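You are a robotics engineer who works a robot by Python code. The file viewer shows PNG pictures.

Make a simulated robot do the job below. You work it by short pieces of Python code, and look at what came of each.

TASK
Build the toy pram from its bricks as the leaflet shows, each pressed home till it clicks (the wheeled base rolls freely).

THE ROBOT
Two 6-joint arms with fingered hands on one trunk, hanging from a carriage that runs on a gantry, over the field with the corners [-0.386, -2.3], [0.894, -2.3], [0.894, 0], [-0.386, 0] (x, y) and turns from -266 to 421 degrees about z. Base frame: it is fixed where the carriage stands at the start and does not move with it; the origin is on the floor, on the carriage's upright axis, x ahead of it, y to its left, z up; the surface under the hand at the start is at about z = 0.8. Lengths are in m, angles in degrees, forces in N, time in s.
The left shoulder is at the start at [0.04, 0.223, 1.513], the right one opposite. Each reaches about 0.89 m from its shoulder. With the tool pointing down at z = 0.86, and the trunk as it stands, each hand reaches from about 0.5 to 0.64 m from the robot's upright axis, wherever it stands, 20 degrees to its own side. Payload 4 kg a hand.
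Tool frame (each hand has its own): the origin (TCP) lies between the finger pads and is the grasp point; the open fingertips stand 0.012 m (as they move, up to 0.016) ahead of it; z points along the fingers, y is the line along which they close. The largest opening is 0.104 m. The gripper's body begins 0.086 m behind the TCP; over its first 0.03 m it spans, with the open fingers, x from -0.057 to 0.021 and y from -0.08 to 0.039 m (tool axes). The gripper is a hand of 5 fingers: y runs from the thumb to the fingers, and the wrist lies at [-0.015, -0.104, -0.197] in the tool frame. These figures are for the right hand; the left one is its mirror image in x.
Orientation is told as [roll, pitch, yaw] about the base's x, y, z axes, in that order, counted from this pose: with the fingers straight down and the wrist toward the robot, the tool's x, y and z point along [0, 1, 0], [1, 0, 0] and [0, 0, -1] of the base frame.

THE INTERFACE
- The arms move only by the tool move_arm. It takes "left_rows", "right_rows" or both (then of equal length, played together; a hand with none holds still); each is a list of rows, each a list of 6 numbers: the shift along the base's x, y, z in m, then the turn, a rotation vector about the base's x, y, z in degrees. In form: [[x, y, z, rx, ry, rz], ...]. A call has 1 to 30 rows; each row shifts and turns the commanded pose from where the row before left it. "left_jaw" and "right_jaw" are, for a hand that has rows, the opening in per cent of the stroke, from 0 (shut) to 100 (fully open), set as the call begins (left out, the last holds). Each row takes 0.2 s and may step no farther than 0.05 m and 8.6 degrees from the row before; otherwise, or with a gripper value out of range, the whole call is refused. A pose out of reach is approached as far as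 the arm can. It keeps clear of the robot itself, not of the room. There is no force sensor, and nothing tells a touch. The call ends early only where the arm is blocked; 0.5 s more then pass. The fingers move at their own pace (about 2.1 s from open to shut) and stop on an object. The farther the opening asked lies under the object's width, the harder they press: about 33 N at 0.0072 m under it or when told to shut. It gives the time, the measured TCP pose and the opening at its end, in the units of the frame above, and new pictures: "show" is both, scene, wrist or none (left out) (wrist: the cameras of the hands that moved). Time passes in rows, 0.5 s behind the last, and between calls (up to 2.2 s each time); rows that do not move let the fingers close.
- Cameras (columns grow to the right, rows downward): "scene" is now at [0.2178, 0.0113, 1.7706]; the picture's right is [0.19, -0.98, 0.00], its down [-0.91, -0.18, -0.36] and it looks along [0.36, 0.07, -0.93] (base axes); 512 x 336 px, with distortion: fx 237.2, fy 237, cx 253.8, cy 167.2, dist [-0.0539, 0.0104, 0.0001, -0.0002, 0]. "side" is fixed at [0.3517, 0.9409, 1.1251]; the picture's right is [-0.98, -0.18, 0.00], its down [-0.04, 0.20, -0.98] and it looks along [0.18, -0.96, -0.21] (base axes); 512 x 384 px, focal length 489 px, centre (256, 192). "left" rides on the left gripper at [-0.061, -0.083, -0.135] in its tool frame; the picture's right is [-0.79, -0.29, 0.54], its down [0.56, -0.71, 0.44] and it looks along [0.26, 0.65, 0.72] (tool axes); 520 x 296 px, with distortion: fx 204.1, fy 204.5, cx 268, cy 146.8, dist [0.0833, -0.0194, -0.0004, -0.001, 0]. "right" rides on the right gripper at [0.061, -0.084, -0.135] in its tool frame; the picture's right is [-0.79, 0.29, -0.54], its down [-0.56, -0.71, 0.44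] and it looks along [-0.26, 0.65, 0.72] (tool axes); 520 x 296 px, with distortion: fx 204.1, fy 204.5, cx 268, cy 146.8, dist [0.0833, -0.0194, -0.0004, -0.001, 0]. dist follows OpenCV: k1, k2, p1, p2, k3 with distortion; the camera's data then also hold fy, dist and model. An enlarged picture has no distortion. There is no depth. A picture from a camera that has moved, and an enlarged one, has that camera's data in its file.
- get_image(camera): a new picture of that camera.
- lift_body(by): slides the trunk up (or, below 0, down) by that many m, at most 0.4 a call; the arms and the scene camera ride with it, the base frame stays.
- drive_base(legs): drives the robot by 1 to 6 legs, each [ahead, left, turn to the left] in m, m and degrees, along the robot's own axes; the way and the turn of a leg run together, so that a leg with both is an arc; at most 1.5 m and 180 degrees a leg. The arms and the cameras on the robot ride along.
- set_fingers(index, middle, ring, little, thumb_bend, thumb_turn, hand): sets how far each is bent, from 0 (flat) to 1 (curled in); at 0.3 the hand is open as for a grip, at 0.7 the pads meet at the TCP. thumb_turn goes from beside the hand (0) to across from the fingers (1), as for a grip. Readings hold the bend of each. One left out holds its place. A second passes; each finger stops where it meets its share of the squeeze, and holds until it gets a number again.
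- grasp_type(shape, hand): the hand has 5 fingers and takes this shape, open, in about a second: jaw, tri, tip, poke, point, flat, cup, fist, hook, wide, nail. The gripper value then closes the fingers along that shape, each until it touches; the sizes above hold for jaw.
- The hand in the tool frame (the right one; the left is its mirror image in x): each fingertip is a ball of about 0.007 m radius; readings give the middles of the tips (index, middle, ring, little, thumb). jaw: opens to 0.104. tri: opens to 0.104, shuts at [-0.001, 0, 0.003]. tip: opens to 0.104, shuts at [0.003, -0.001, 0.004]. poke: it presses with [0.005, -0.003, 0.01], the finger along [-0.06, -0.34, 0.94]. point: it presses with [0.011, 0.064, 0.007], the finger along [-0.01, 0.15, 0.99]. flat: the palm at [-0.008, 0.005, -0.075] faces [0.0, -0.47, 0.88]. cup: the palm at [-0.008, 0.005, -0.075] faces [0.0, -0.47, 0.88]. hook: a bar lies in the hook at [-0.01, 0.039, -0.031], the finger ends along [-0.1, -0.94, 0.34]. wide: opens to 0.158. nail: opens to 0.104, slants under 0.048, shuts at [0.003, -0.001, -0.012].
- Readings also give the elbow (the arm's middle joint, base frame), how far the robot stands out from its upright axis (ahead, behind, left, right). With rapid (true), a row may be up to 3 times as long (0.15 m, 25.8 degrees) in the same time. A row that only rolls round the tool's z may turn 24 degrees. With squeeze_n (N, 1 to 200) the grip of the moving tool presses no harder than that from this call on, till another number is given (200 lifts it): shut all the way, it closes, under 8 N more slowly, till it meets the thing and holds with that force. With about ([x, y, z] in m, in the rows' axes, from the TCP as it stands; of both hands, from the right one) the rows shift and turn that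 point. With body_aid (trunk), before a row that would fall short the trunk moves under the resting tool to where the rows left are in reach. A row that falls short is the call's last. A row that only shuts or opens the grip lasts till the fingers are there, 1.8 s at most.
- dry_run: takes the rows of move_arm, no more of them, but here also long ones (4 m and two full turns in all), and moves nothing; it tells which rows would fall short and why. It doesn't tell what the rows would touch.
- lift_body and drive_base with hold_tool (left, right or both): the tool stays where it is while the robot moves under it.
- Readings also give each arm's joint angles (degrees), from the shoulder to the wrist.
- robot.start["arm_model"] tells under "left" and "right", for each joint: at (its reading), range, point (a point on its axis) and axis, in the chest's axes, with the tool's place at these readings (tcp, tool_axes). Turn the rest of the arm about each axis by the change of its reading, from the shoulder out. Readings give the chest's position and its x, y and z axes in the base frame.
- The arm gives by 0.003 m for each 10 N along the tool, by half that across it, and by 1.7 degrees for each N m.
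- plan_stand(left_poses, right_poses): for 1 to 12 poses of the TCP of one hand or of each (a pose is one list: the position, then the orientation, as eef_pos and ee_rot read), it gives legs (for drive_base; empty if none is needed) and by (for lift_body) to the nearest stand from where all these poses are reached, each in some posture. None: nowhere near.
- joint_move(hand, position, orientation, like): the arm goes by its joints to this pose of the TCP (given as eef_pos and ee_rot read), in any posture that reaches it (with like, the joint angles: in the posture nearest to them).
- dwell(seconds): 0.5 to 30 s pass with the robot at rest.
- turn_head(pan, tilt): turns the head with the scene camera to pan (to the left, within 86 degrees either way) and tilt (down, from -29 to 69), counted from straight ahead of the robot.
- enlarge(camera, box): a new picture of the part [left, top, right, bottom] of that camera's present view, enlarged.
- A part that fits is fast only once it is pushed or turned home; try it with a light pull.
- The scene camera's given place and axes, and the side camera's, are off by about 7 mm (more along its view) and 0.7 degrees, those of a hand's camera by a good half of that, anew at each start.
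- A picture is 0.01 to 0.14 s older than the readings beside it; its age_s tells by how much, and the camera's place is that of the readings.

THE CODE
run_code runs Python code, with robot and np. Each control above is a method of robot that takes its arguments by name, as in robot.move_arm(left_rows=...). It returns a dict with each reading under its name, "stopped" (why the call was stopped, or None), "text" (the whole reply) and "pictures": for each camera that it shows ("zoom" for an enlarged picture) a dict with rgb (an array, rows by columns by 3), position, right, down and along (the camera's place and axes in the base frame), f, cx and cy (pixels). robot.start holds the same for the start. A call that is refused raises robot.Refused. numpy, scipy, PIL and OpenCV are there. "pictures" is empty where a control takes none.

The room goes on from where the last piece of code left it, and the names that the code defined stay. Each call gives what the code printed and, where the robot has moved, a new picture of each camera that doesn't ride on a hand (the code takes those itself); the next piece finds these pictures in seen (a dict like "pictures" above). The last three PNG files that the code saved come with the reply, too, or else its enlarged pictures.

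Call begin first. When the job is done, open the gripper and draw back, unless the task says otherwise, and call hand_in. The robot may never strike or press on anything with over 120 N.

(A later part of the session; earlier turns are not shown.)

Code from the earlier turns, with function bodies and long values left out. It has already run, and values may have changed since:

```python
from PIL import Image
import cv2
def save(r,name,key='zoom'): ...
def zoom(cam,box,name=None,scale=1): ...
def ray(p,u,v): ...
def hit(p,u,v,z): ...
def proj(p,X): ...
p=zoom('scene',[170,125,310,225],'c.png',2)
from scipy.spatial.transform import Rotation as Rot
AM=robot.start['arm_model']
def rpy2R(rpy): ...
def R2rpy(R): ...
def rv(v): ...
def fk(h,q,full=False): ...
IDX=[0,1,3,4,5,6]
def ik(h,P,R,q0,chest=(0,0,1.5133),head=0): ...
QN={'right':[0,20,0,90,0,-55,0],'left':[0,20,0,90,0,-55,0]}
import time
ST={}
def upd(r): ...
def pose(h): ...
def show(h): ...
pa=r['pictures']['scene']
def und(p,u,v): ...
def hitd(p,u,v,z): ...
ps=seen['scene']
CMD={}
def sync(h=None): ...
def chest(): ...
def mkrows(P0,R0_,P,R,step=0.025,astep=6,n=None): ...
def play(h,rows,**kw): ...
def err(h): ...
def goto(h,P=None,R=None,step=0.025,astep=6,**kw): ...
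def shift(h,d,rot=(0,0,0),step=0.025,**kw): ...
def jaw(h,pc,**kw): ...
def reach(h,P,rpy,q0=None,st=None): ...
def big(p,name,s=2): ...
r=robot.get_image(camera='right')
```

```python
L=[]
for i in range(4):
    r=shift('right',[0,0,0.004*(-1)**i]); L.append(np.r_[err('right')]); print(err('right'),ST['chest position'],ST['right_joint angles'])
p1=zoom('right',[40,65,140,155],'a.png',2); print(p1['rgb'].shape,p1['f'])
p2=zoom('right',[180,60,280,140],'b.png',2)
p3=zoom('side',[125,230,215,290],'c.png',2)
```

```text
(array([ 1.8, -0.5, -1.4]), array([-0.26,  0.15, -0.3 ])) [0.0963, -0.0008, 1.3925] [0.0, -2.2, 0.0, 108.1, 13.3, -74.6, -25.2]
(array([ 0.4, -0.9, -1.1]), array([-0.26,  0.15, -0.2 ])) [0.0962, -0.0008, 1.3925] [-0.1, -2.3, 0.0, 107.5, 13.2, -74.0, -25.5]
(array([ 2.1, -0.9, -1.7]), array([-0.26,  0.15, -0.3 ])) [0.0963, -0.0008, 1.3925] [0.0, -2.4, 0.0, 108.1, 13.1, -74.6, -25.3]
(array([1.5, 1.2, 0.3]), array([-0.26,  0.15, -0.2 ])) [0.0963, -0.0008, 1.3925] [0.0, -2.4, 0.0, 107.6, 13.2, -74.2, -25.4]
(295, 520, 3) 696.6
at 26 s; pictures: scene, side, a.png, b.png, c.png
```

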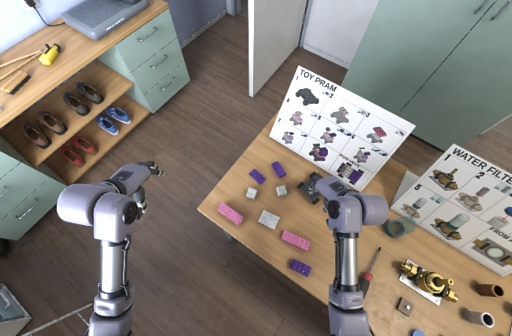

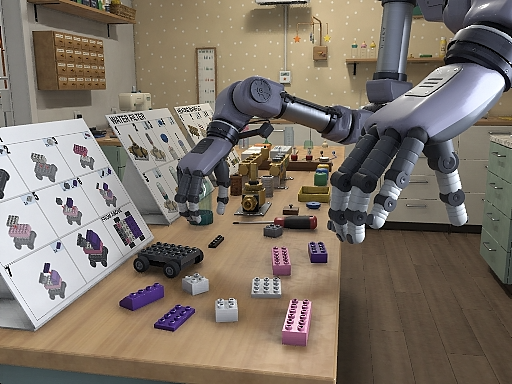

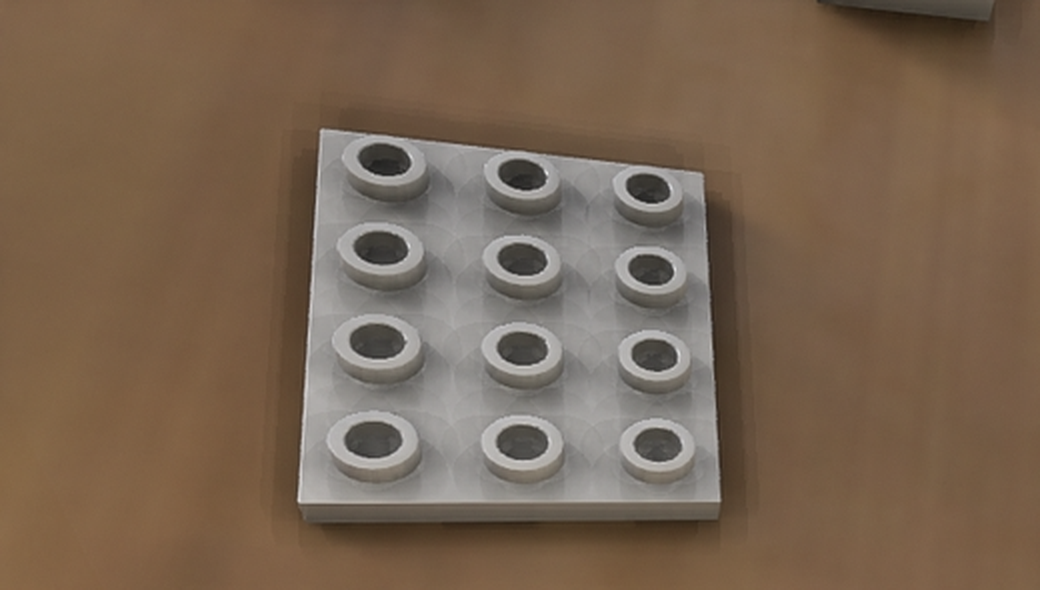

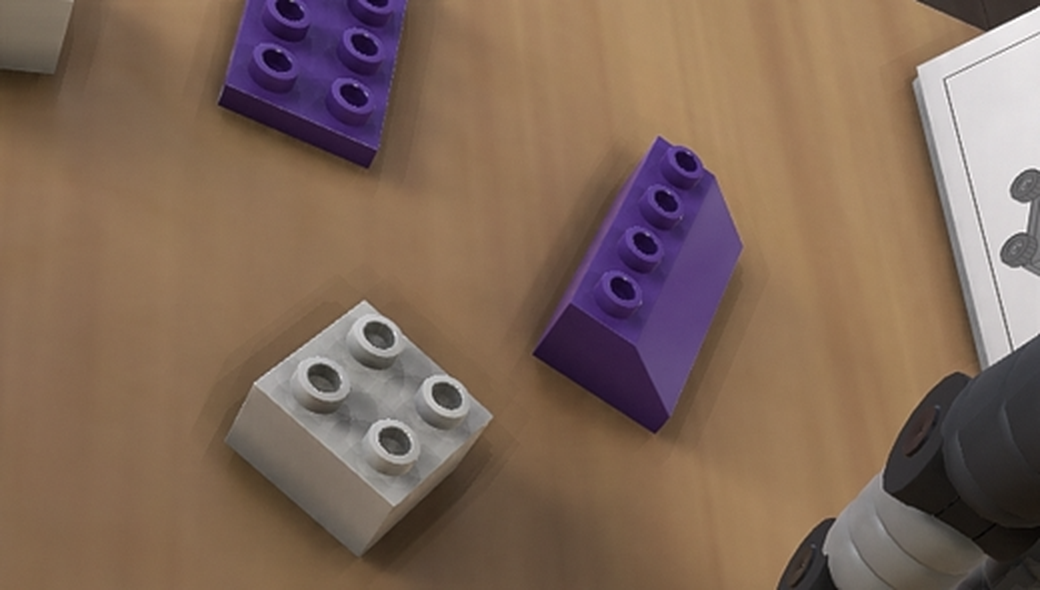

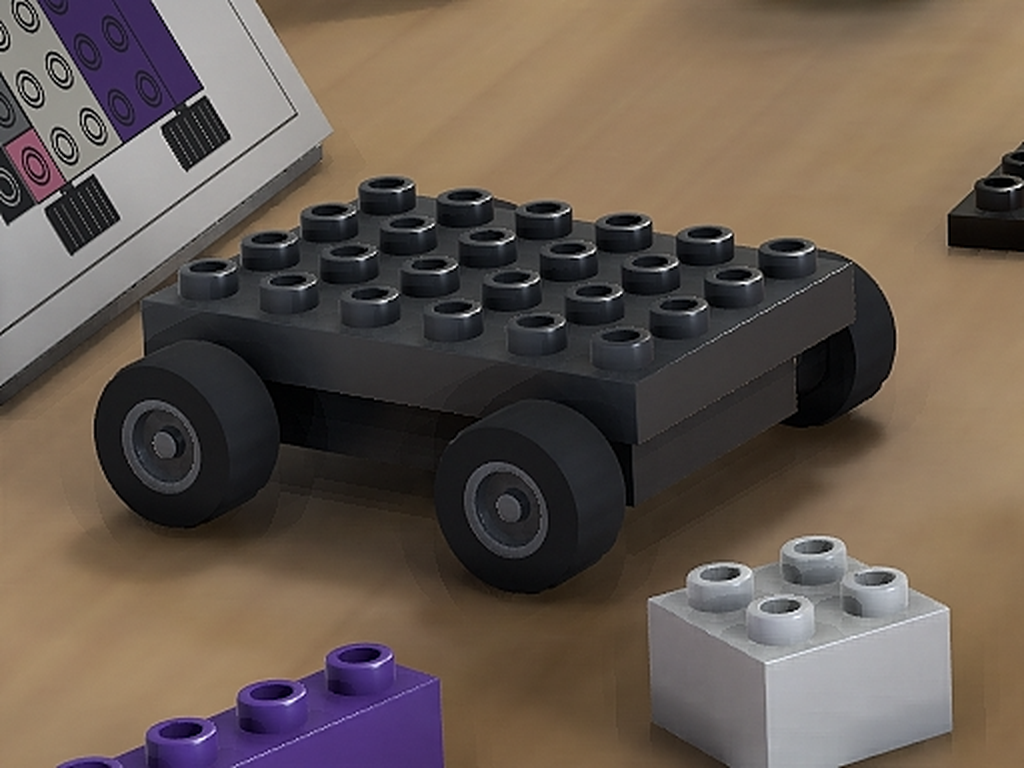

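```python
src=r'''
import numpy as np, cv2
from PIL import Image
from scipy.spatial.transform import Rotation as Rot
from scipy.optimize import least_squares
G=dict(p=0.016,ro=0.0047,ri=0.003,hs=0.0045,HB=0.0192,HP=0.0064,gap=0.0001)
def T_(P=(0,0,0),R=None,yaw=None):
    T=np.eye(4); T[:3,3]=P
    if R is not None: T[:3,:3]=R
    if yaw is not None: T[:3,:3]=Rot.from_euler('z',yaw,degrees=True).as_matrix()
    return T
def inv(T): return np.linalg.inv(T)
def tp(T,X): return np.asarray(X)@T[:3,:3].T+T[:3,3]
def dT(x): return T_(np.array(x[:3])*1e-3,Rot.from_rotvec(np.radians(x[3:6])).as_matrix())
def Tv(T): return np.r_[T[:3,3]*1000,Rot.from_matrix(T[:3,:3]).as_rotvec(degrees=True)]
def Te(T): return np.r_[T[:3,3]*1000,Rot.from_matrix(T[:3,:3]).as_euler('xyz',degrees=True)].round(2)
def camT(p):
    U,_,Vt=np.linalg.svd(np.stack([p['right'],p['down'],p['along']],1)); return T_(p['position'],U@Vt)
class Part:
    # origin: middle of the bottom face; nx along x, ny along y; slope falls toward +x
    def __init__(s,nx,ny,H,slope=False,bottom=True):
        s.nx,s.ny,s.H,s.slope=nx,ny,H,slope; p=G['p']
        s.a=nx*p/2-G['gap']; s.b=ny*p/2-G['gap']; a,b=s.a,s.b
        s.studs=np.array([[(i-(nx-1)/2)*p,(j-(ny-1)/2)*p] for i in range(1 if slope else nx) for j in range(ny)])
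        X=[];D=[];K=[]
        for c in s.studs:
            for r,k,n in((G['ri'],0,14),(G['ro'],1,16)):
                th=np.arange(n)*2*np.pi/n+0.1
                X+=list(np.c_[c[0]+r*np.cos(th),c[1]+r*np.sin(th),np.full(n,H+G['hs'])]); D+=list(np.c_[-np.sin(th),np.cos(th),0*th]); K+=[k]*n
        prof=[(-a,0),(a,0),(a,H),(-a,H)] if not slope else [(-a,0),(a,0),(a,G.get('lip',0.0034)),(0,H),(-a,H)]
        E=[]
        for i,(x,z) in enumerate(prof):
            x2,z2=prof[(i+1)%len(prof)]
            E.append(((x,-b,z),(x,b,z)))
            for y in(-b,b): E.append(((x,y,z),(x2,y,z2)))
        for A,B in E:
            A=np.array(A);B=np.array(B); L=np.linalg.norm(B-A); n=max(2,int(L/0.0014))
            k=4 if (A[2]==0 and B[2]==0) else (2 if (A[2]==H and B[2]==H) else 3)
            if k==4 and not bottom: continue
            for t in (np.arange(n)+.5)/n: X.append(A+(B-A)*t); D.append((B-A)/L); K.append(k)
        s.X=np.array(X);s.D=np.array(D);s.K=np.array(K)
        pl=[((0,1,0),b),((0,-1,0),b)]
        for i,(x,z) in enumerate(prof):
            x2,z2=prof[(i+1)%len(prof)]; n=np.array([z2-z,0,-(x2-x)]); n=n/np.linalg.norm(n); pl.append((n,n@np.array([x,0,z])))
        s.N=np.array([q[0] for q in pl],float); s.d=np.array([q[1] for q in pl])
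        s.corners=np.array([[x,y,z] for x in(-a,a) for y in(-b,b) for z in(0,H+G['hs'])])
    def blocks(s,X,C,eps=0.00015):
        V=C-X; num=(s.d-eps)[None]-X@s.N.T; den=V@s.N.T
        with np.errstate(divide='ignore',invalid='ignore'):
            t=num/den
            t0=np.where(den<0,t,-np.inf).max(1); t1=np.where(den>0,t,np.inf).min(1)
            bl=(np.maximum(t0,0)<np.minimum(t1,1))
            ta=(s.H-X[:,2])/V[:,2]; tb=(s.H+G['hs']-eps-X[:,2])/V[:,2]
        lo=np.maximum(np.minimum(ta,tb),0); hi=np.minimum(np.maximum(ta,tb),1)
        W=s.studs[None]-X[:,None,:2]; v=V[:,None,:2]
        tt=np.clip((W*v).sum(2)/(v*v).sum(2),lo[:,None],np.maximum(hi,lo)[:,None])
        dd=np.linalg.norm(W-tt[...,None]*v,axis=2)
        return bl|((dd<G['ro']+0.0002).any(1)&(hi>lo))
def pj(p,Xc): return np.c_[p['cx']+p['f']*Xc[:,0]/Xc[:,2],p['cy']+p['f']*Xc[:,1]/Xc[:,2]]
def pjd(p,Xc):
    x=Xc[:,:2]/Xc[:,2:]; r2=(x*x).sum(1,keepdims=True); d=p.get('dist',np.zeros(5))
    x=x*(1+d[0]*r2+d[1]*r2*r2); return x*p['f']+np.array([p['cx'],p['cy']])
def prep(p,sig=1.0):
    im=np.sqrt(p['rgb'].astype(np.float32)/255+0.01)
    im=cv2.GaussianBlur(im,(0,0),sig)
    p['gx']=cv2.Sobel(im,cv2.CV_32F,1,0)/8; p['gy']=cv2.Sobel(im,cv2.CV_32F,0,1)/8
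    return p
def samp(a,uv):
    sh=uv.shape[:-1]; u=uv.reshape(-1,2).astype(np.float32); n=len(u); m=-(-n//1000)*1000
    u=np.r_[u,np.zeros((m-n,2),np.float32)].reshape(-1,1000,2)
    o=cv2.remap(a,u[...,0],u[...,1],cv2.INTER_LINEAR,borderValue=0)
    return o.reshape(m,-1)[:n].reshape(*sh,-1)
def visible(p,Tc,items,others=(),kinds=None):
    # items: list of (part,T world); gives world points, tangents, kinds
    C=Tc[:3,3]; X=np.vstack([tp(T,b.X) for b,T in items]); D=np.vstack([b.D@T[:3,:3].T for b,T in items]); K=np.concatenate([b.K for b,T in items])
    ok=np.ones(len(X),bool)
    for b,T in list(items)+list(others):
        Ti=inv(T); ok&=~b.blocks(tp(Ti,X),tp(Ti,C))
    Xc=tp(inv(Tc),X); uv=pj(p,Xc); h,w=p['rgb'].shape[:2]
    ok&=(Xc[:,2]>0.02)&(uv[:,0]>3)&(uv[:,0]<w-4)&(uv[:,1]>3)&(uv[:,1]<h-4)
    if 'mask' in p: ok&=samp(p['mask'].astype(np.float32),uv)[:,0]>0.99
    if kinds is not None: ok&=np.isin(K,kinds)
    return X[ok],D[ok],K[ok]
def normals(p,Tc,X,D):
    Ti=inv(Tc); uv=pj(p,tp(Ti,X)); t=pj(p,tp(Ti,X+D*1e-4))-uv; t/=np.linalg.norm(t,axis=1,keepdims=True)+1e-12
    return uv,np.c_[-t[:,1],t[:,0]]
def resp(p,uv,n):
    gx=samp(p['gx'],uv); gy=samp(p['gy'],uv)
    a=np.linalg.norm(gx*n[...,:1]+gy*n[...,1:],axis=-1); b=np.linalg.norm(-gx*n[...,1:]+gy*n[...,:1],axis=-1)
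    return a,b
def match(p,Tc,X,D,k,thr=0.004):
    uv,n=normals(p,Tc,X,D); s=np.arange(-k,k+.01,0.5)
    a,b=resp(p,uv[:,None]+s[None,:,None]*n[:,None],n[:,None])
    pk=(a[:,1:-1]>=a[:,:-2])&(a[:,1:-1]>=a[:,2:])&(a[:,1:-1]>1.5*b[:,1:-1])
    sc=np.where(pk,np.sqrt(a[:,1:-1])*np.exp(-0.5*(s[1:-1]/(0.7*k))**2),0); j=sc.argmax(1)+1; i=np.arange(len(X))
    am,a0,ap=a[i,j-1],a[i,j],a[i,j+1]; off=s[j]+0.5*np.clip(0.5*(am-ap)/(am-2*a0+ap-1e-12),-.5,.5)
    ok=(sc.max(1)>0)&(a0>thr)
    return ok,uv+off[:,None]*n,n,np.clip(a0/0.02,0.3,1)
def score(p,Tc,X,D):
    uv,n=normals(p,Tc,X,D); a,b=resp(p,uv,n); return np.sqrt(np.clip(a-b,0,0.05)).mean()
def coarse(p,Tc,items,others=(),rng=8,yr=6,st=0.7,ys=2,kinds=None):
    # shift and turn in the first part's plane; gives the world correction
    X,D,K=visible(p,Tc,items,others,kinds); T0=items[0][1]; best=(-1,None)
    if len(X)>350: ii=np.random.RandomState(0).choice(len(X),350,replace=False); X=X[ii];D=D[ii]
    g=np.arange(-rng,rng+.01,st)*1e-3; S=np.array([[a,b,0] for a in g for b in g])@T0[:3,:3].T; Ti=inv(Tc)
    for y in np.arange(-yr,yr+.01,ys):
        M=T0@T_(yaw=y)@inv(T0); X2=tp(M,X); uv,n=normals(p,Tc,X2,D@M[:3,:3].T)
        U=pj(p,tp(Ti,(X2[None]+S[:,None]).reshape(-1,3))).reshape(len(S),-1,2)
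        a,b=resp(p,U,n[None]); sc=np.sqrt(np.clip(a-b,0,0.05)).mean(1); j=sc.argmax()
        if sc[j]>best[0]: best=(sc[j],T_(S[j])@M)
    return best[1],best[0]
def fit(views,items,others=(),sig=(5,5,5,5,5,5),ks=(5,4,3,2.5,2.5),kinds=None,prior=None):
    # views: list of (picture, camera pose); the items move as one body; gives the world correction
    T0=items[0][1]; x=np.zeros(6); sig=np.array(sig,float); xp=np.zeros(6) if prior is None else Tv(inv(T0)@prior)
    Mx=lambda x:T0@dT(x)@inv(T0)
    for k in ks:
        M=Mx(x); it=[(b,M@T) for b,T in items]; obs=[]; nv=0
        for p,Tc in views:
            X,D,K=visible(p,Tc,it,others,kinds)
            if len(X)==0: continue
            ok,q,n,w=match(p,Tc,X,D,k); nv+=len(X)
            obs.append((p,inv(Tc),tp(inv(M),X[ok]),q[ok],n[ok],w[ok]))
        def res(x):
            M=Mx(x); return np.concatenate([((pj(p,tp(Ti@M,X))-q)*n).sum(1) for p,Ti,X,q,n,w in obs])
        w0=np.concatenate([o[5] for o in obs])
        for _ in range(4):
            r=res(x); w=w0/(1+(r/(0.25*k))**2)*0.3
            J=np.stack([(res(x+1e-3*e)-r)/1e-3 for e in np.eye(6)],1)
            A=J.T@(J*w[:,None])+np.diag(1/sig**2); x=x-np.linalg.solve(A,J.T@(w*r)+(x-xp)/sig**2)
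    r=res(x); info=dict(n=nv,inl=round(float((abs(r)<1).sum()/nv),2),med=round(float(np.median(abs(r))),2),sd=np.sqrt(np.diag(np.linalg.inv(A))).round(2))
    return Mx(x),info
def draw(p,Tc,groups,name=None,s=1.0,others=()):
    im=cv2.resize((255*(p['rgb']/255.)**0.8).astype(np.uint8),None,fx=s,fy=s,interpolation=cv2.INTER_CUBIC)
    al=[i for g in groups for i in g]+list(others)
    for g,c in zip(groups,[(0,255,0),(255,255,0),(0,255,255),(255,60,60)]*5):
        X,D,K=visible(p,Tc,g,al)
        for u,v in (pj(p,tp(inv(Tc),X))+.5)*s-.5: cv2.circle(im,(int(u*16),int(v*16)),14,c,-1,cv2.LINE_AA,4)
    if name: Image.fromarray(im).save(name)
    return im
'''
open('vis.py','w').write(src); exec(src)
def mosaic(cam,Xw,mag=5,corr=None,margin=6):
    p0=robot.get_image(camera=cam)['pictures'][cam]; H,W=p0['rgb'].shape[:2]
    Tc=camT(p0)@(CAL.get(cam,np.eye(4)) if corr is None else corr)
    Xc=tp(inv(Tc),Xw); uv=pjd(p0,Xc)
    lo=np.clip(uv.min(0)-margin,0,[W,H]); hi=np.clip(uv.max(0)+margin,0,[W,H])
    tw,th=W/mag,H/mag; f=p0['f']*mag
    un=Xc[:,:2]/Xc[:,2:]*f; ulo=un.min(0)-margin*mag; uhi=un.max(0)+margin*mag
    lim=np.array([[-p0['cx'],-p0['cy']],[W-p0['cx'],H-p0['cy']]])*mag*1.1; ulo=np.maximum(ulo,lim[0]); uhi=np.minimum(uhi,lim[1])
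    w,h=np.ceil(uhi-ulo).astype(int); acc=np.zeros((h,w,3),np.float32); ws=np.zeros((h,w),np.float32)
    def starts(a,b,t,M):
        n=max(1,int(np.ceil((b-a-t)/(t*0.8)))+1); s=[(a+b-t)/2] if n==1 else np.linspace(a,b-t,n)
        return [float(np.clip(v,0,M-t)) for v in s]
    for x in starts(lo[0],hi[0],tw,W):
        for y in starts(lo[1],hi[1],th,H):
            z=robot.enlarge(camera=cam,box=[round(x),round(y),min(W,round(x+tw)),min(H,round(y+th))])['pictures']['zoom']
            s=f/z['f']; A=np.array([[s,0,-ulo[0]-s*z['cx']],[0,s,-ulo[1]-s*z['cy']]]); zh,zw=z['rgb'].shape[:2]
            wt=np.minimum.outer(np.minimum(np.arange(zh),np.arange(zh)[::-1]),np.minimum(np.arange(zw),np.arange(zw)[::-1])).astype(np.float32); wt=np.clip(wt-2,0,60)
            ww=cv2.warpAffine(wt,A,(w,h)); acc+=cv2.warpAffine(z['rgb'].astype(np.float32),A,(w,h),flags=cv2.INTER_CUBIC,borderMode=cv2.BORDER_REPLICATE)*ww[...,None]; ws+=ww
    p=dict(rgb=np.clip(acc/np.maximum(ws,1e-6)[...,None],0,255).astype(np.uint8),f=f,cx=-ulo[0],cy=-ulo[1],mask=cv2.erode((ws>0).astype(np.uint8),np.ones((9,9),np.uint8)),cam=cam,Tn=camT(p0),T=Tc)
    if cam in CMD: p['tool']=T_(*pose(cam)); p['cmd']=T_(*CMD[cam])
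    return prep(p)
CAL={}
def mkparts():
    global PT
    HB,HP=G['HB'],G['HP']
    PT=dict(g1=Part(2,2,HB),g2=Part(2,2,HB),dg=Part(2,2,HB),pk1=Part(6,2,HB),pk2=Part(6,2,HB),wp=Part(3,4,HP),pu=Part(2,4,HB),sl=Part(2,4,HB,slope=True),pp=Part(2,4,HP),bk=Part(1,4,HP),base=Part(6,4,G.get('HD',0.0096),bottom=False))
mkparts()
# first guesses from the first scene enlargement (stud tops)
def guess(a,b,z,H,off=0):
    A=hit(p,a[0]/2,a[1]/2,z+H+G['hs']);B=hit(p,b[0]/2,b[1]/2,z+H+G['hs']); return A,B
print(p['f'],p['position'])
```

```text
781.4 [0.2178 0.0113 1.7706]
at 26 s; pictures: none, as the robot has not moved
```

```python
pS=prep(dict(p),0.8); ZT=0.8
def init(n,a,b,along,z0=0):
    H=PT[n].H; A=hit(pS,a[0]/2,a[1]/2,ZT+z0+H+G['hs']);B=hit(pS,b[0]/2,b[1]/2,ZT+z0+H+G['hs'])
    c=(A+B)/2; s=PT[n].studs; d=s[-1]-s[0]
    yaw=np.degrees(np.arctan2(*(B-A)[1::-1])-np.arctan2(d[1],d[0]))
    T=T_((c[0],c[1],ZT+z0),yaw=yaw)@T_((-s[:,0].mean(),0,0)); print(n,np.linalg.norm(B-A).round(4),np.linalg.norm(d).round(4),Te(T)); return T
W={}
W['base']=init('base',(581,211),(568,78),0,0.022)
W['sl']=init('sl',(370,150),(316,110),0)
W['pp']=init('pp',(278,235),(221,188),0)
W['g1']=init('g1',(404,247),(409,214),0)
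W['g2']=init('g2',(260,320),(235,298),0)
W['wp']=init('wp',(431,435),(360,384),0)
W['pk1']=init('pk1',(114,437),(233,488),0)@T_(yaw=0)
W['pk2']=init('pk2',(506,440),(635,468),0)
W['pu']=init('pu',(684,591),(603,563),0)
W['bk']=init('bk',(820,279),(748,261),0)
W['dg']=init('dg',(888,468),(877,432),0)
W['pk1']=init('pk1',(106,462),(240,463),0)
W['pk2']=init('pk2',(505,465),(635,443),0)
def it(*ns): return [(PT[n],W[n]) for n in ns]
draw(pS,camT(pS),[it(n) for n in W],'a.png',2.5);
```

```text
base 0.0985 0.0933 [666.11 119.74 822.     0.     0.   -14.41]
sl 0.0487 0.048 [658.89 272.99 800.     0.     0.   -27.04]
pp 0.0535 0.0506 [586.51 326.36 800.     0.     0.   -10.4 ]
g1 0.0237 0.0226 [588.34 216.89 800.     0.     0.   -39.22]
g2 0.023 0.0226 [514.97 304.51 800.     0.     0.    15.11]
wp 0.0579 0.0577 [471.32 197.17 800.     0.     0.     9.05]
pk1 0.0838 0.0816 [ 407.96  322.    800.      0.      0.   -113.02]
pk2 0.0825 0.0816 [ 460.92   80.73  800.      0.      0.   -102.74]
pu 0.0517 0.0506 [394.43  21.94 800.     0.     0.    10.46]
bk 0.0487 0.048 [613.9  -31.71 800.     0.     0.    -4.08]
dg 0.0237 0.0226 [ 501.05 -109.82  800.      0.      0.    -20.79]
pk1 0.0834 0.0816 [407.85 322.06 800.     0.     0.   -90.61]
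pk2 0.0821 0.0816 [460.89  80.8  800.     0.     0.   -80.29]
at 26 s; pictures: a.png
```

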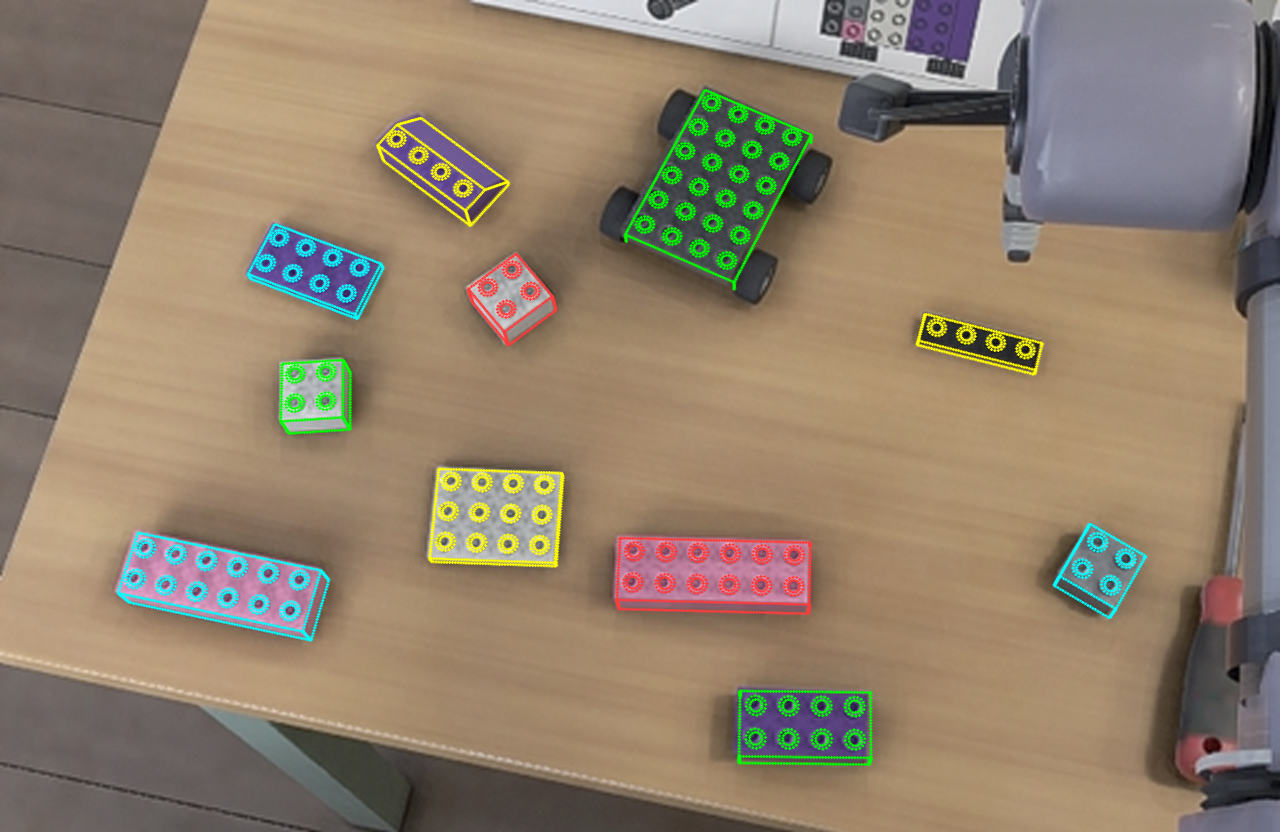

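```python
def pts(items): return np.vstack([tp(T,b.corners) for b,T in items])
t0=time.time()
for n in W:
    M,s=coarse(pS,camT(pS),it(n),rng=3,yr=6,st=0.6); W[n]=M@W[n]
    M,i=fit([(pS,camT(pS))],it(n),sig=(3,3,.01,.01,.01,3),ks=(1.5,1.5,1.2)); W[n]=M@W[n]; print(n,Te(W[n]),i)
W0=dict(W)
m=mosaic('right',pts(it('wp','g1','g2','sl','pp','pk2')),mag=4,margin=12); print(m['rgb'].shape,time.time()-t0)
W1={}
for n in ['wp','g1','g2','sl','pp','pk2']:
    M,s=coarse(m,m['T'],it(n),rng=16,yr=3,st=0.8,ys=3); T=M@W[n]
    M,i=fit([(m,m['T'])],[(PT[n],T)],sig=(10,10,10,2,2,5),ks=(6,5,4,3,2.5,2.5,2)); W1[n]=M@T; print(n,s,Te(W1[n]),i)
draw(m,m['T'],[[(PT[n],W1[n])] for n in W1],'a.png',1); print(time.time()-t0)
```

```text
base [668.28 121.78 822.     0.     0.   -15.18] {'n': 964, 'inl': 0.61, 'med': 0.37, 'sd': array([0.23, 0.21, 0.01, 0.01, 0.01, 0.38])}
sl [659.61 274.12 800.     0.     0.   -26.68] {'n': 404, 'inl': 0.53, 'med': 0.23, 'sd': array([0.3 , 0.37, 0.01, 0.01, 0.01, 0.78])}
pp [586.79 326.9  800.     0.    -0.   -10.73] {'n': 453, 'inl': 0.64, 'med': 0.28, 'sd': array([0.28, 0.31, 0.01, 0.01, 0.01, 0.76])}
g1 [588.81 218.   800.     0.     0.   -40.77] {'n': 292, 'inl': 0.67, 'med': 0.24, 'sd': array([0.32, 0.34, 0.01, 0.01, 0.01, 1.35])}
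g2 [515.6  305.51 800.     0.    -0.    14.81] {'n': 292, 'inl': 0.77, 'med': 0.29, 'sd': array([0.33, 0.3 , 0.01, 0.01, 0.01, 1.29])}
wp [471.95 197.89 800.     0.     0.     8.62] {'n': 610, 'inl': 0.63, 'med': 0.26, 'sd': array([0.22, 0.24, 0.01, 0.01, 0.01, 0.57])}
pk1 [408.67 323.36 800.    -0.     0.   -90.54] {'n': 670, 'inl': 0.58, 'med': 0.22, 'sd': array([0.27, 0.18, 0.01, 0.01, 0.01, 0.36])}
pk2 [461.51  81.46 800.     0.     0.   -80.63] {'n': 641, 'inl': 0.69, 'med': 0.29, 'sd': array([0.26, 0.19, 0.01, 0.01, 0.01, 0.38])}
pu [394.56  23.8  800.    -0.    -0.     8.21] {'n': 453, 'inl': 0.7, 'med': 0.26, 'sd': array([0.21, 0.27, 0.01, 0.01, 0.01, 0.61])}
bk [614.94 -30.97 800.    -0.     0.    -3.83] {'n': 303, 'inl': 0.6, 'med': 0.21, 'sd': array([0.3 , 0.38, 0.01, 0.01, 0.01, 0.9 ])}
dg [ 501.58 -109.52  800.     -0.     -0.    -24.99] {'n': 296, 'inl': 0.69, 'med': 0.2, 'sd': array([0.34, 0.26, 0.01, 0.01, 0.01, 1.07])}
(1171, 1201, 3) 23.76557421684265
wp 0.13703252549360836 [474.86 195.49 793.28   2.83  -0.58   8.95] {'n': 561, 'inl': 0.42, 'med': 0.56, 'sd': array([0.07, 0.3 , 0.43, 0.27, 0.45, 0.14])}
g1 0.16497579104416774 [591.18 219.33 791.46   0.71   0.06 -39.65] {'n': 283, 'inl': 0.94, 'med': 0.24, 'sd': array([0.17, 0.6 , 0.7 , 0.44, 0.36, 0.3 ])}
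g2 0.15215921024161883 [516.46 305.63 790.91   0.34  -0.43  15.88] {'n': 281, 'inl': 0.94, 'med': 0.28, 'sd': array([0.22, 0.79, 0.69, 0.42, 0.32, 0.27])}
sl 0.1629687352547916 [659.9  273.65 793.87  -0.14  -1.54 -25.85] {'n': 399, 'inl': 0.85, 'med': 0.47, 'sd': array([0.19, 1.46, 1.11, 0.41, 0.37, 0.18])}
pp 0.16948877618910313 [586.78 325.99 792.72  -0.09  -0.51  -9.65] {'n': 443, 'inl': 0.89, 'med': 0.36, 'sd': array([0.12, 1.21, 0.96, 0.3 , 0.45, 0.18])}
pk2 0.13704659992208737 [467.04  79.79 797.89  -0.08  -0.98 -79.53] {'n': 511, 'inl': 0.47, 'med': 0.28, 'sd': array([0.3 , 0.07, 0.72, 0.14, 0.48, 0.06])}
28.710522413253784
at 26 s; pictures: a.png
```

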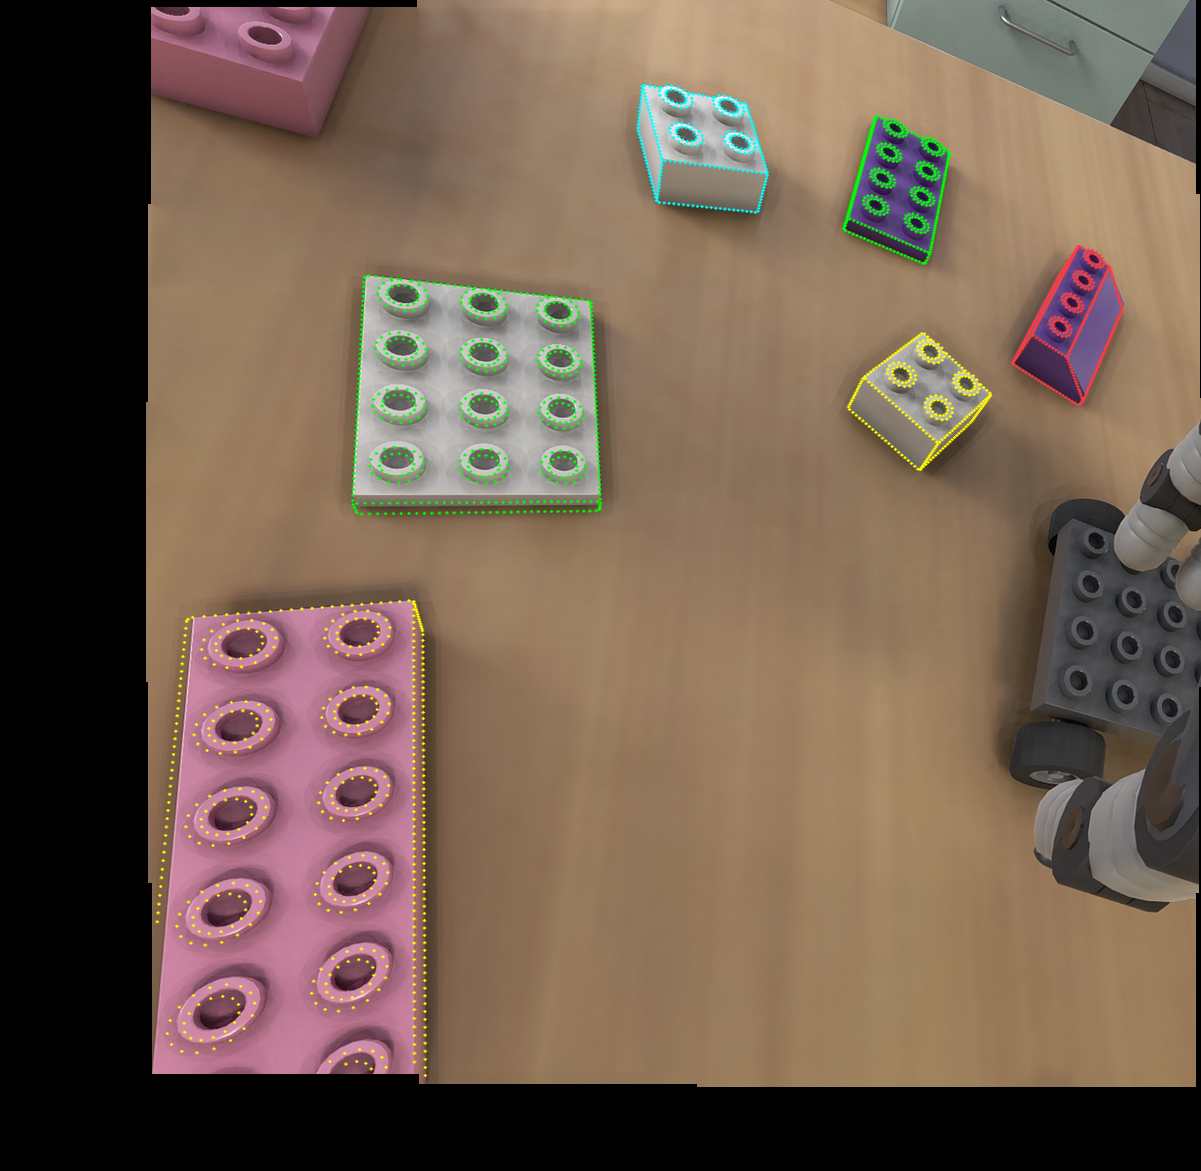

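```python
def mv(M,items): return [(b,M@T) for b,T in items]
def locate(m,items,others=(),rng=6,zs=(0,),yr=3,ys=3,st=0.7,sig=(10,10,10,2,2,5),Tc=None,kinds=None,ks=(5,4,3,2.5,2)):
    Tc=m['T'] if Tc is None else Tc; best=None
    for dz in zs:
        d=items[0][1][:3,3]-Tc[:3,3]; d=d/np.linalg.norm(d); M0=T_(-d*dz*1e-3)
        M,s=coarse(m,Tc,mv(M0,items),others,rng=rng,yr=yr,st=st,ys=ys,kinds=kinds); M=M@M0
        M2,i=fit([(m,Tc)],mv(M,items),others,sig=sig,ks=ks,kinds=kinds)
        if best is None or i['inl']>best[1]['inl']: best=(M2@M,i)
    return best
for n in ['wp','pk2']:
    T=W1[n].copy(); T=T_((T[0,3],T[1,3],0.792),yaw=Te(T)[5])
    M,i=locate(m,[(PT[n],T)],rng=8,zs=(-3,0,3)); W1[n]=M@T; print(n,Te(W1[n]),i)
# joint fit of dimensions
def dimfit(obsl,keys):
    # obsl: list of (picture,Tc,name,T)
    O=[]
    for mm,Tc,n,T in obsl:
        b=PT[n]; X,D,K=visible(mm,Tc,[(b,T)]); ok,q,nn,w=match(mm,Tc,X,D,3)
        Xl=tp(inv(T),X[ok]); idx=[np.argmin(np.linalg.norm(b.X-x,axis=1)) for x in Xl]
        O.append((mm,Tc,n,T,idx,q[ok],nn[ok]))
    G0=dict(G); base={n:PT[n].X.copy() for n in PT}; der={}
    for k in keys:
        G[k]=G0[k]+1e-7; mkparts(); der[k]={n:(PT[n].X-base[n])/1e-7 if PT[n].X.shape==base[n].shape else 0*base[n] for n in PT}; G[k]=G0[k]
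    mkparts()
    def res(x):
        out=[]
        for j,(mm,Tc,n,T,idx,q,nn) in enumerate(O):
            X=base[n]+sum(der[k][n]*x[i]*1e-3 for i,k in enumerate(keys))
            out.append(((pj(mm,tp(inv(Tc)@T@dT(x[len(keys)+6*j:len(keys)+6*j+6]),X[idx]))-q)*nn).sum(1))
        return np.concatenate(out)
    s=least_squares(res,np.zeros(len(keys)+6*len(O)),loss='cauchy',f_scale=0.5)
    print({k:round(G0[k]*1000+s.x[i],3) for i,k in enumerate(keys)},np.median(abs(s.fun)))
    for j,o in enumerate(O): print(o[2],Te(o[3]@dT(s.x[len(keys)+6*j:len(keys)+6*j+6])))
G['lip']=0.0034
dimfit([(m,m['T'],n,W1[n]) for n in W1],['ro','ri','hs','HB','HP','gap','lip'])
draw(m,m['T'],[[(PT[n],W1[n])] for n in W1],'a.png',1);
```

```text
wp [474.6  196.72 792.59   0.16  -0.04   9.08] {'n': 556, 'inl': 0.92, 'med': 0.26, 'sd': array([0.05, 0.23, 0.32, 0.19, 0.25, 0.08])}
pk2 [466.19  81.96 792.1   -0.29   0.73 -79.67] {'n': 534, 'inl': 0.91, 'med': 0.38, 'sd': array([0.14, 0.05, 0.28, 0.13, 0.28, 0.05])}
{'ro': np.float64(4.635), 'ri': np.float64(2.921), 'hs': np.float64(4.21), 'HB': np.float64(18.833), 'HP': np.float64(5.86), 'gap': np.float64(0.239), 'lip': np.float64(6.984)} 0.1655542397689012
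wp [474.78 195.93 794.51  -0.08  -0.08   9.1 ]
g1 [590.29 217.51 794.14   0.35  -0.12 -39.6 ]
g2 [516.35 302.76 793.78  -0.02  -0.26  15.81]
sl [659.91 274.66 793.46   0.09  -0.21 -25.87]
pp [585.97 323.3  795.68  -0.34  -0.49  -9.69]
pk2 [466.54  81.57 793.92  -0.05   0.13 -79.59]
at 26 s; pictures: a.png
```

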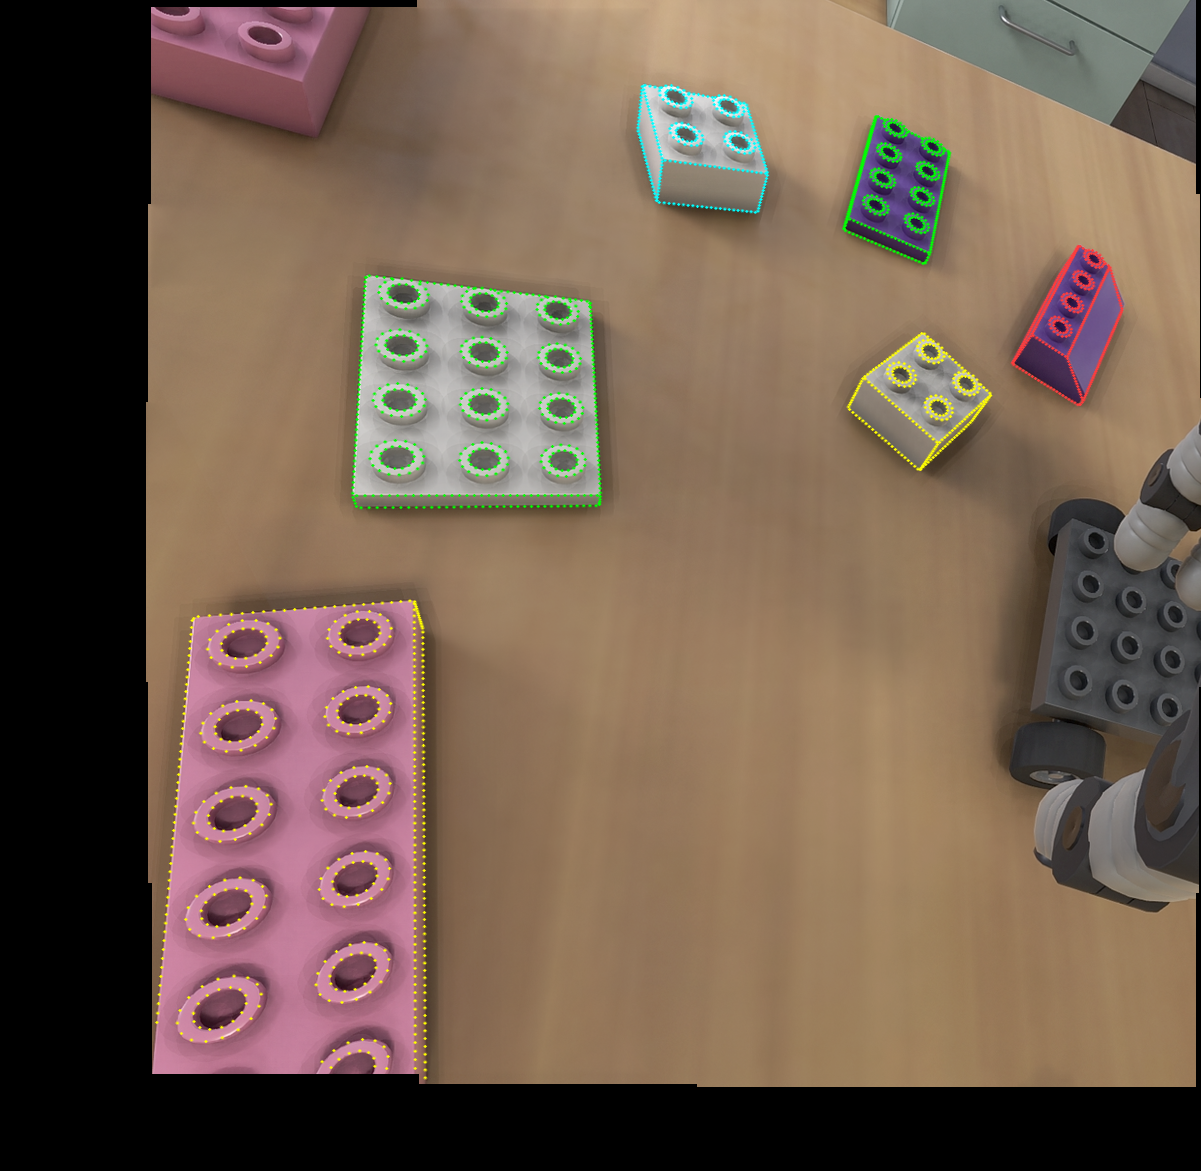

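```python
G.update(ro=0.00465,ri=0.00292,hs=0.0043,HB=0.0190,HP=0.0062,gap=0.0002,lip=0.004); mkparts()
for n in W:
    e=Te(W0[n]); W[n]=T_((e[0]/1e3+0.002,e[1]/1e3-0.001,0.794+(0.022 if n=='base' else 0)),yaw=e[5]+0.6)
for n in W1:
    e=Te(W1[n]); W[n]=T_((e[0]/1e3,e[1]/1e3,0.794),yaw=e[5])
VIEWS=[m]
cands=[((0.64,0.02,0.90),[0,0,20]),((0.58,-0.03,0.92),[0,0,-10]),((0.64,0.04,0.90),[0,0,100]),((0.58,0.02,0.90),[0,0,125]),((0.60,0.10,0.93),[0,20,50]),((0.60,0.08,0.93),[20,0,60]),((0.60,0.06,0.93),[-15,-15,60]),((0.60,0.16,0.90),[0,0,75])]
for P,o in cands: print(P,o,reach('right',P,o))
```

```text
(0.64, 0.02, 0.9) [0, 0, 20] (np.True_, np.float64(22.4), [-4, -1, 107, -10, -67, 16])
(0.58, -0.03, 0.92) [0, 0, -10] (np.True_, np.float64(12.9), [-12, -10, 115, -34, -74, 41])
(0.64, 0.04, 0.9) [0, 0, 100] (np.True_, np.float64(27.7), [9, 18, 97, 51, -87, -59])
(0.58, 0.02, 0.9) [0, 0, 125] (np.True_, np.float64(13.2), [6, 17, 102, 56, -102, -77])
(0.6, 0.1, 0.93) [0, 20, 50] (np.True_, np.float64(12.9), [13, -10, 99, -6, -95, -16])
(0.6, 0.08, 0.93) [20, 0, 60] (np.True_, np.float64(35.2), [3, 13, 108, 42, -80, -11])
(0.6, 0.06, 0.93) [-15, -15, 60] (np.True_, np.float64(19.1), [-14, -4, 119, 9, -53, -33])
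(0.6, 0.16, 0.9) [0, 0, 75] (np.True_, np.float64(15.2), [9, -8, 98, 16, -78, -40])
at 26 s; pictures: none, as the robot has not moved
```

```python
def inview(cam,names,maxd=0.36):
    p0=robot.get_image(camera=cam)['pictures'][cam]; Tc=camT(p0); out=[]
    for n in names:
        Xc=tp(inv(Tc),pts(it(n)))
        if Xc[:,2].min()<0.05 or np.linalg.norm(Xc.mean(0))>maxd: continue
        x=Xc[:,:2]/Xc[:,2:]
        if abs(x).max()>1.4: continue
        uv=pjd(p0,Xc)
        if uv[:,0].min()>5 and uv[:,1].min()>5 and uv[:,1].max()<291 and uv[:,0].max()<(270 if cam=='right' else 515) and (cam=='right' or uv[:,0].min()>265): out.append(n)
    return out
m['names']=['wp','g1','g2','sl','pp','pk2']
t0=time.time()
order=[7,4,5,6,0,1,2,3]
for j in order:
    P,o=cands[j]; r=goto('right',P,o)
    ns=inview('right',list(W)); mm=mosaic('right',pts(it(*ns)),mag=4,margin=8); mm['names']=ns; VIEWS.append(mm); print(j,err('right'),ns,mm['rgb'].shape,round(time.time()-t0))
```

```text
7 (array([-0.1, -0.3, -0.4]), array([-0.05, -0.19, -0.  ])) ['pp', 'g1', 'g2', 'wp'] (507, 797, 3) 9
4 (array([ 1.3,  0.6, -1.5]), array([ 0.08, -0.06,  0.  ])) ['sl', 'pp', 'g1', 'g2', 'wp'] (646, 833, 3) 22
5 (array([1.7, 0.8, 0. ]), array([0.05, 0.09, 0.1 ])) ['g1', 'wp'] (295, 530, 3) 32
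6 (array([ 1.7, -0.9,  0.7]), array([-0.04,  0.13,  0.03])) ['base', 'g1'] (529, 491, 3) 40
0 (array([ 0.6, -0.2, -0.1]), array([-0.25, -0.2 ,  0.1 ])) ['base'] (342, 485, 3) 49
1 (array([ 1.6, -0.4, -1.7]), array([0.02, 0.1 , 0.2 ])) ['base', 'bk'] (664, 850, 3) 61
2 (array([ 3.6,  1. , -1. ]), array([ 0.25, -0.26,  0.3 ])) ['pk2'] (357, 430, 3) 72
3 (array([ 2.4,  0.3, -1.3]), array([-0.11, -0.2 , -0.2 ])) ['pk2', 'pu'] (391, 573, 3) 82
at 41 s; pictures: scene, side, 105_zoom.png, 106_zoom.png, 107_zoom.png
```

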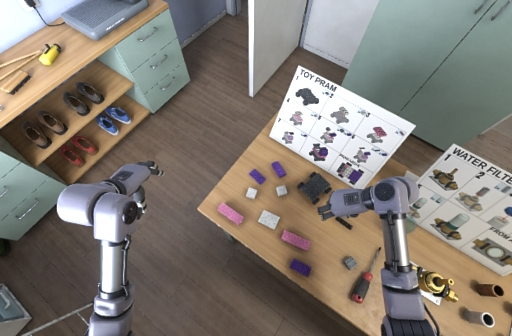

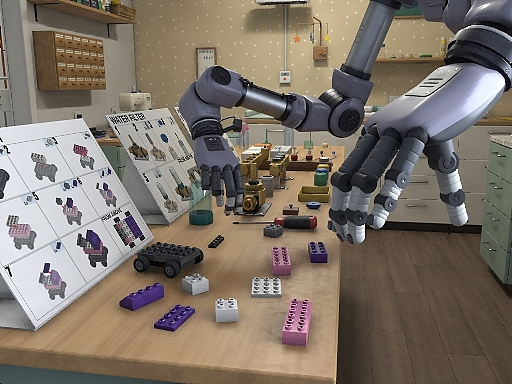

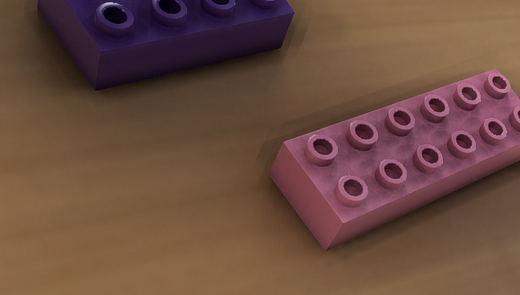

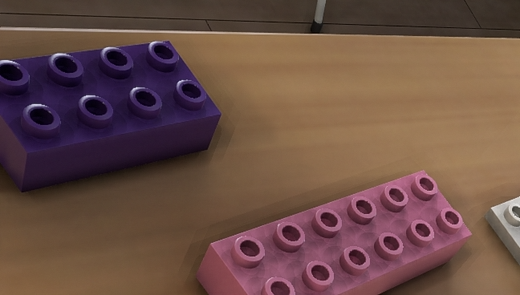

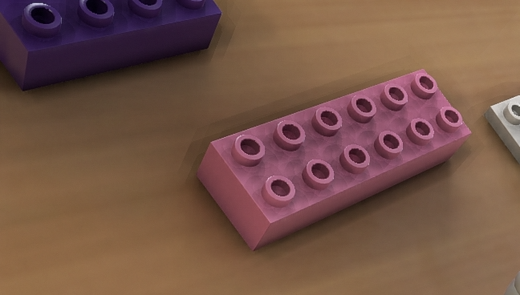

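```python
t0=time.time()
for vi,mm in enumerate(VIEWS):
    mm['fits']={}
    for n in mm['names']:
        if vi==0: T=W1[n]; M,i=fit([(mm,mm['T'])],[(PT[n],T)],sig=(10,10,10,2,2,5),ks=(3,2.5,2))
        else: T=W[n]; M,i=locate(mm,[(PT[n],T)],rng=9,zs=(-4,0,4) if n!='base' else (-8,-4,0,4,8),st=0.8,yr=0)
        mm['fits'][n]=(M@T,i); print(vi,n,Te(M@T),i['n'],i['inl'],i['med'])
print(time.time()-t0)
draw(VIEWS[6],VIEWS[6]['T'],[[(PT[n],f[0])] for n,f in VIEWS[6]['fits'].items()],'a.png',1.3);
```

```text
0 wp [474.7  196.24 793.65   0.02  -0.06   9.09] 557 0.99 0.17
0 g1 [590.62 218.17 793.17   0.55  -0.07 -39.63] 283 0.96 0.16
0 g2 [516.38 303.84 792.69   0.15  -0.32  15.82] 281 0.95 0.16
0 sl [659.46 273.18 794.68  -0.12  -1.38 -25.87] 397 0.89 0.4
0 pp [586.43 324.86 794.01  -0.18  -0.48  -9.62] 443 0.93 0.29
0 pk2 [466.44  81.68 793.38  -0.14   0.3  -79.62] 534 0.99 0.16
1 pp [584.71 324.39 795.94  -0.48  -0.34  -9.63] 444 0.94 0.31
1 g1 [589.15 218.15 794.55   0.52  -0.28 -39.64] 292 0.88 0.14
1 g2 [514.87 303.73 793.93   0.13  -0.32  15.86] 282 0.94 0.17
1 wp [473.22 196.53 794.61   0.01  -0.02   9.1 ] 610 0.99 0.18
2 sl [659.17 273.19 793.97  -0.06  -0.93 -25.84] 399 0.9 0.35
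2 pp [585.76 323.89 794.52  -0.45  -0.06  -9.61] 448 0.98 0.2
2 g1 [589.8  216.86 793.86   0.5   -0.11 -39.59] 292 0.91 0.14
2 g2 [515.68 302.41 793.1    0.11  -0.07  15.8 ] 289 0.9 0.16
2 wp [473.89 195.58 793.47   0.08   0.45   9.1 ] 610 0.95 0.17
3 g1 [589.25 220.29 796.35   0.62  -0.01 -39.56] 289 0.97 0.12
3 wp [473.17 198.59 796.17   0.15   0.1    9.2 ] 600 0.95 0.17
4 base [671.64 123.95 818.46  -0.13  -0.09 -14.77] 914 0.96 0.21
4 g1 [592.4  218.35 795.3    0.34  -0.14 -39.72] 281 0.92 0.18
5 base [673.23 122.02 816.8   -0.26  -0.06 -14.77] 958 0.97 0.15
6 base [673.29 120.47 817.44  -0.14   0.23 -14.89] 952 0.97 0.14
6 bk [624.01 -31.94 794.82  -0.35  -0.09  -2.85] 300 0.93 0.25
7 pk2 [462.69  82.24 794.46  -0.34   0.21 -79.75] 661 0.98 0.14
8 pk2 [461.37  80.26 795.93  -0.3    0.31 -79.53] 659 0.96 0.15
8 pu [396.58  21.29 795.87   0.12  -0.1    9.35] 466 0.94 0.2
8.054162740707397
at 41 s; pictures: a.png
```

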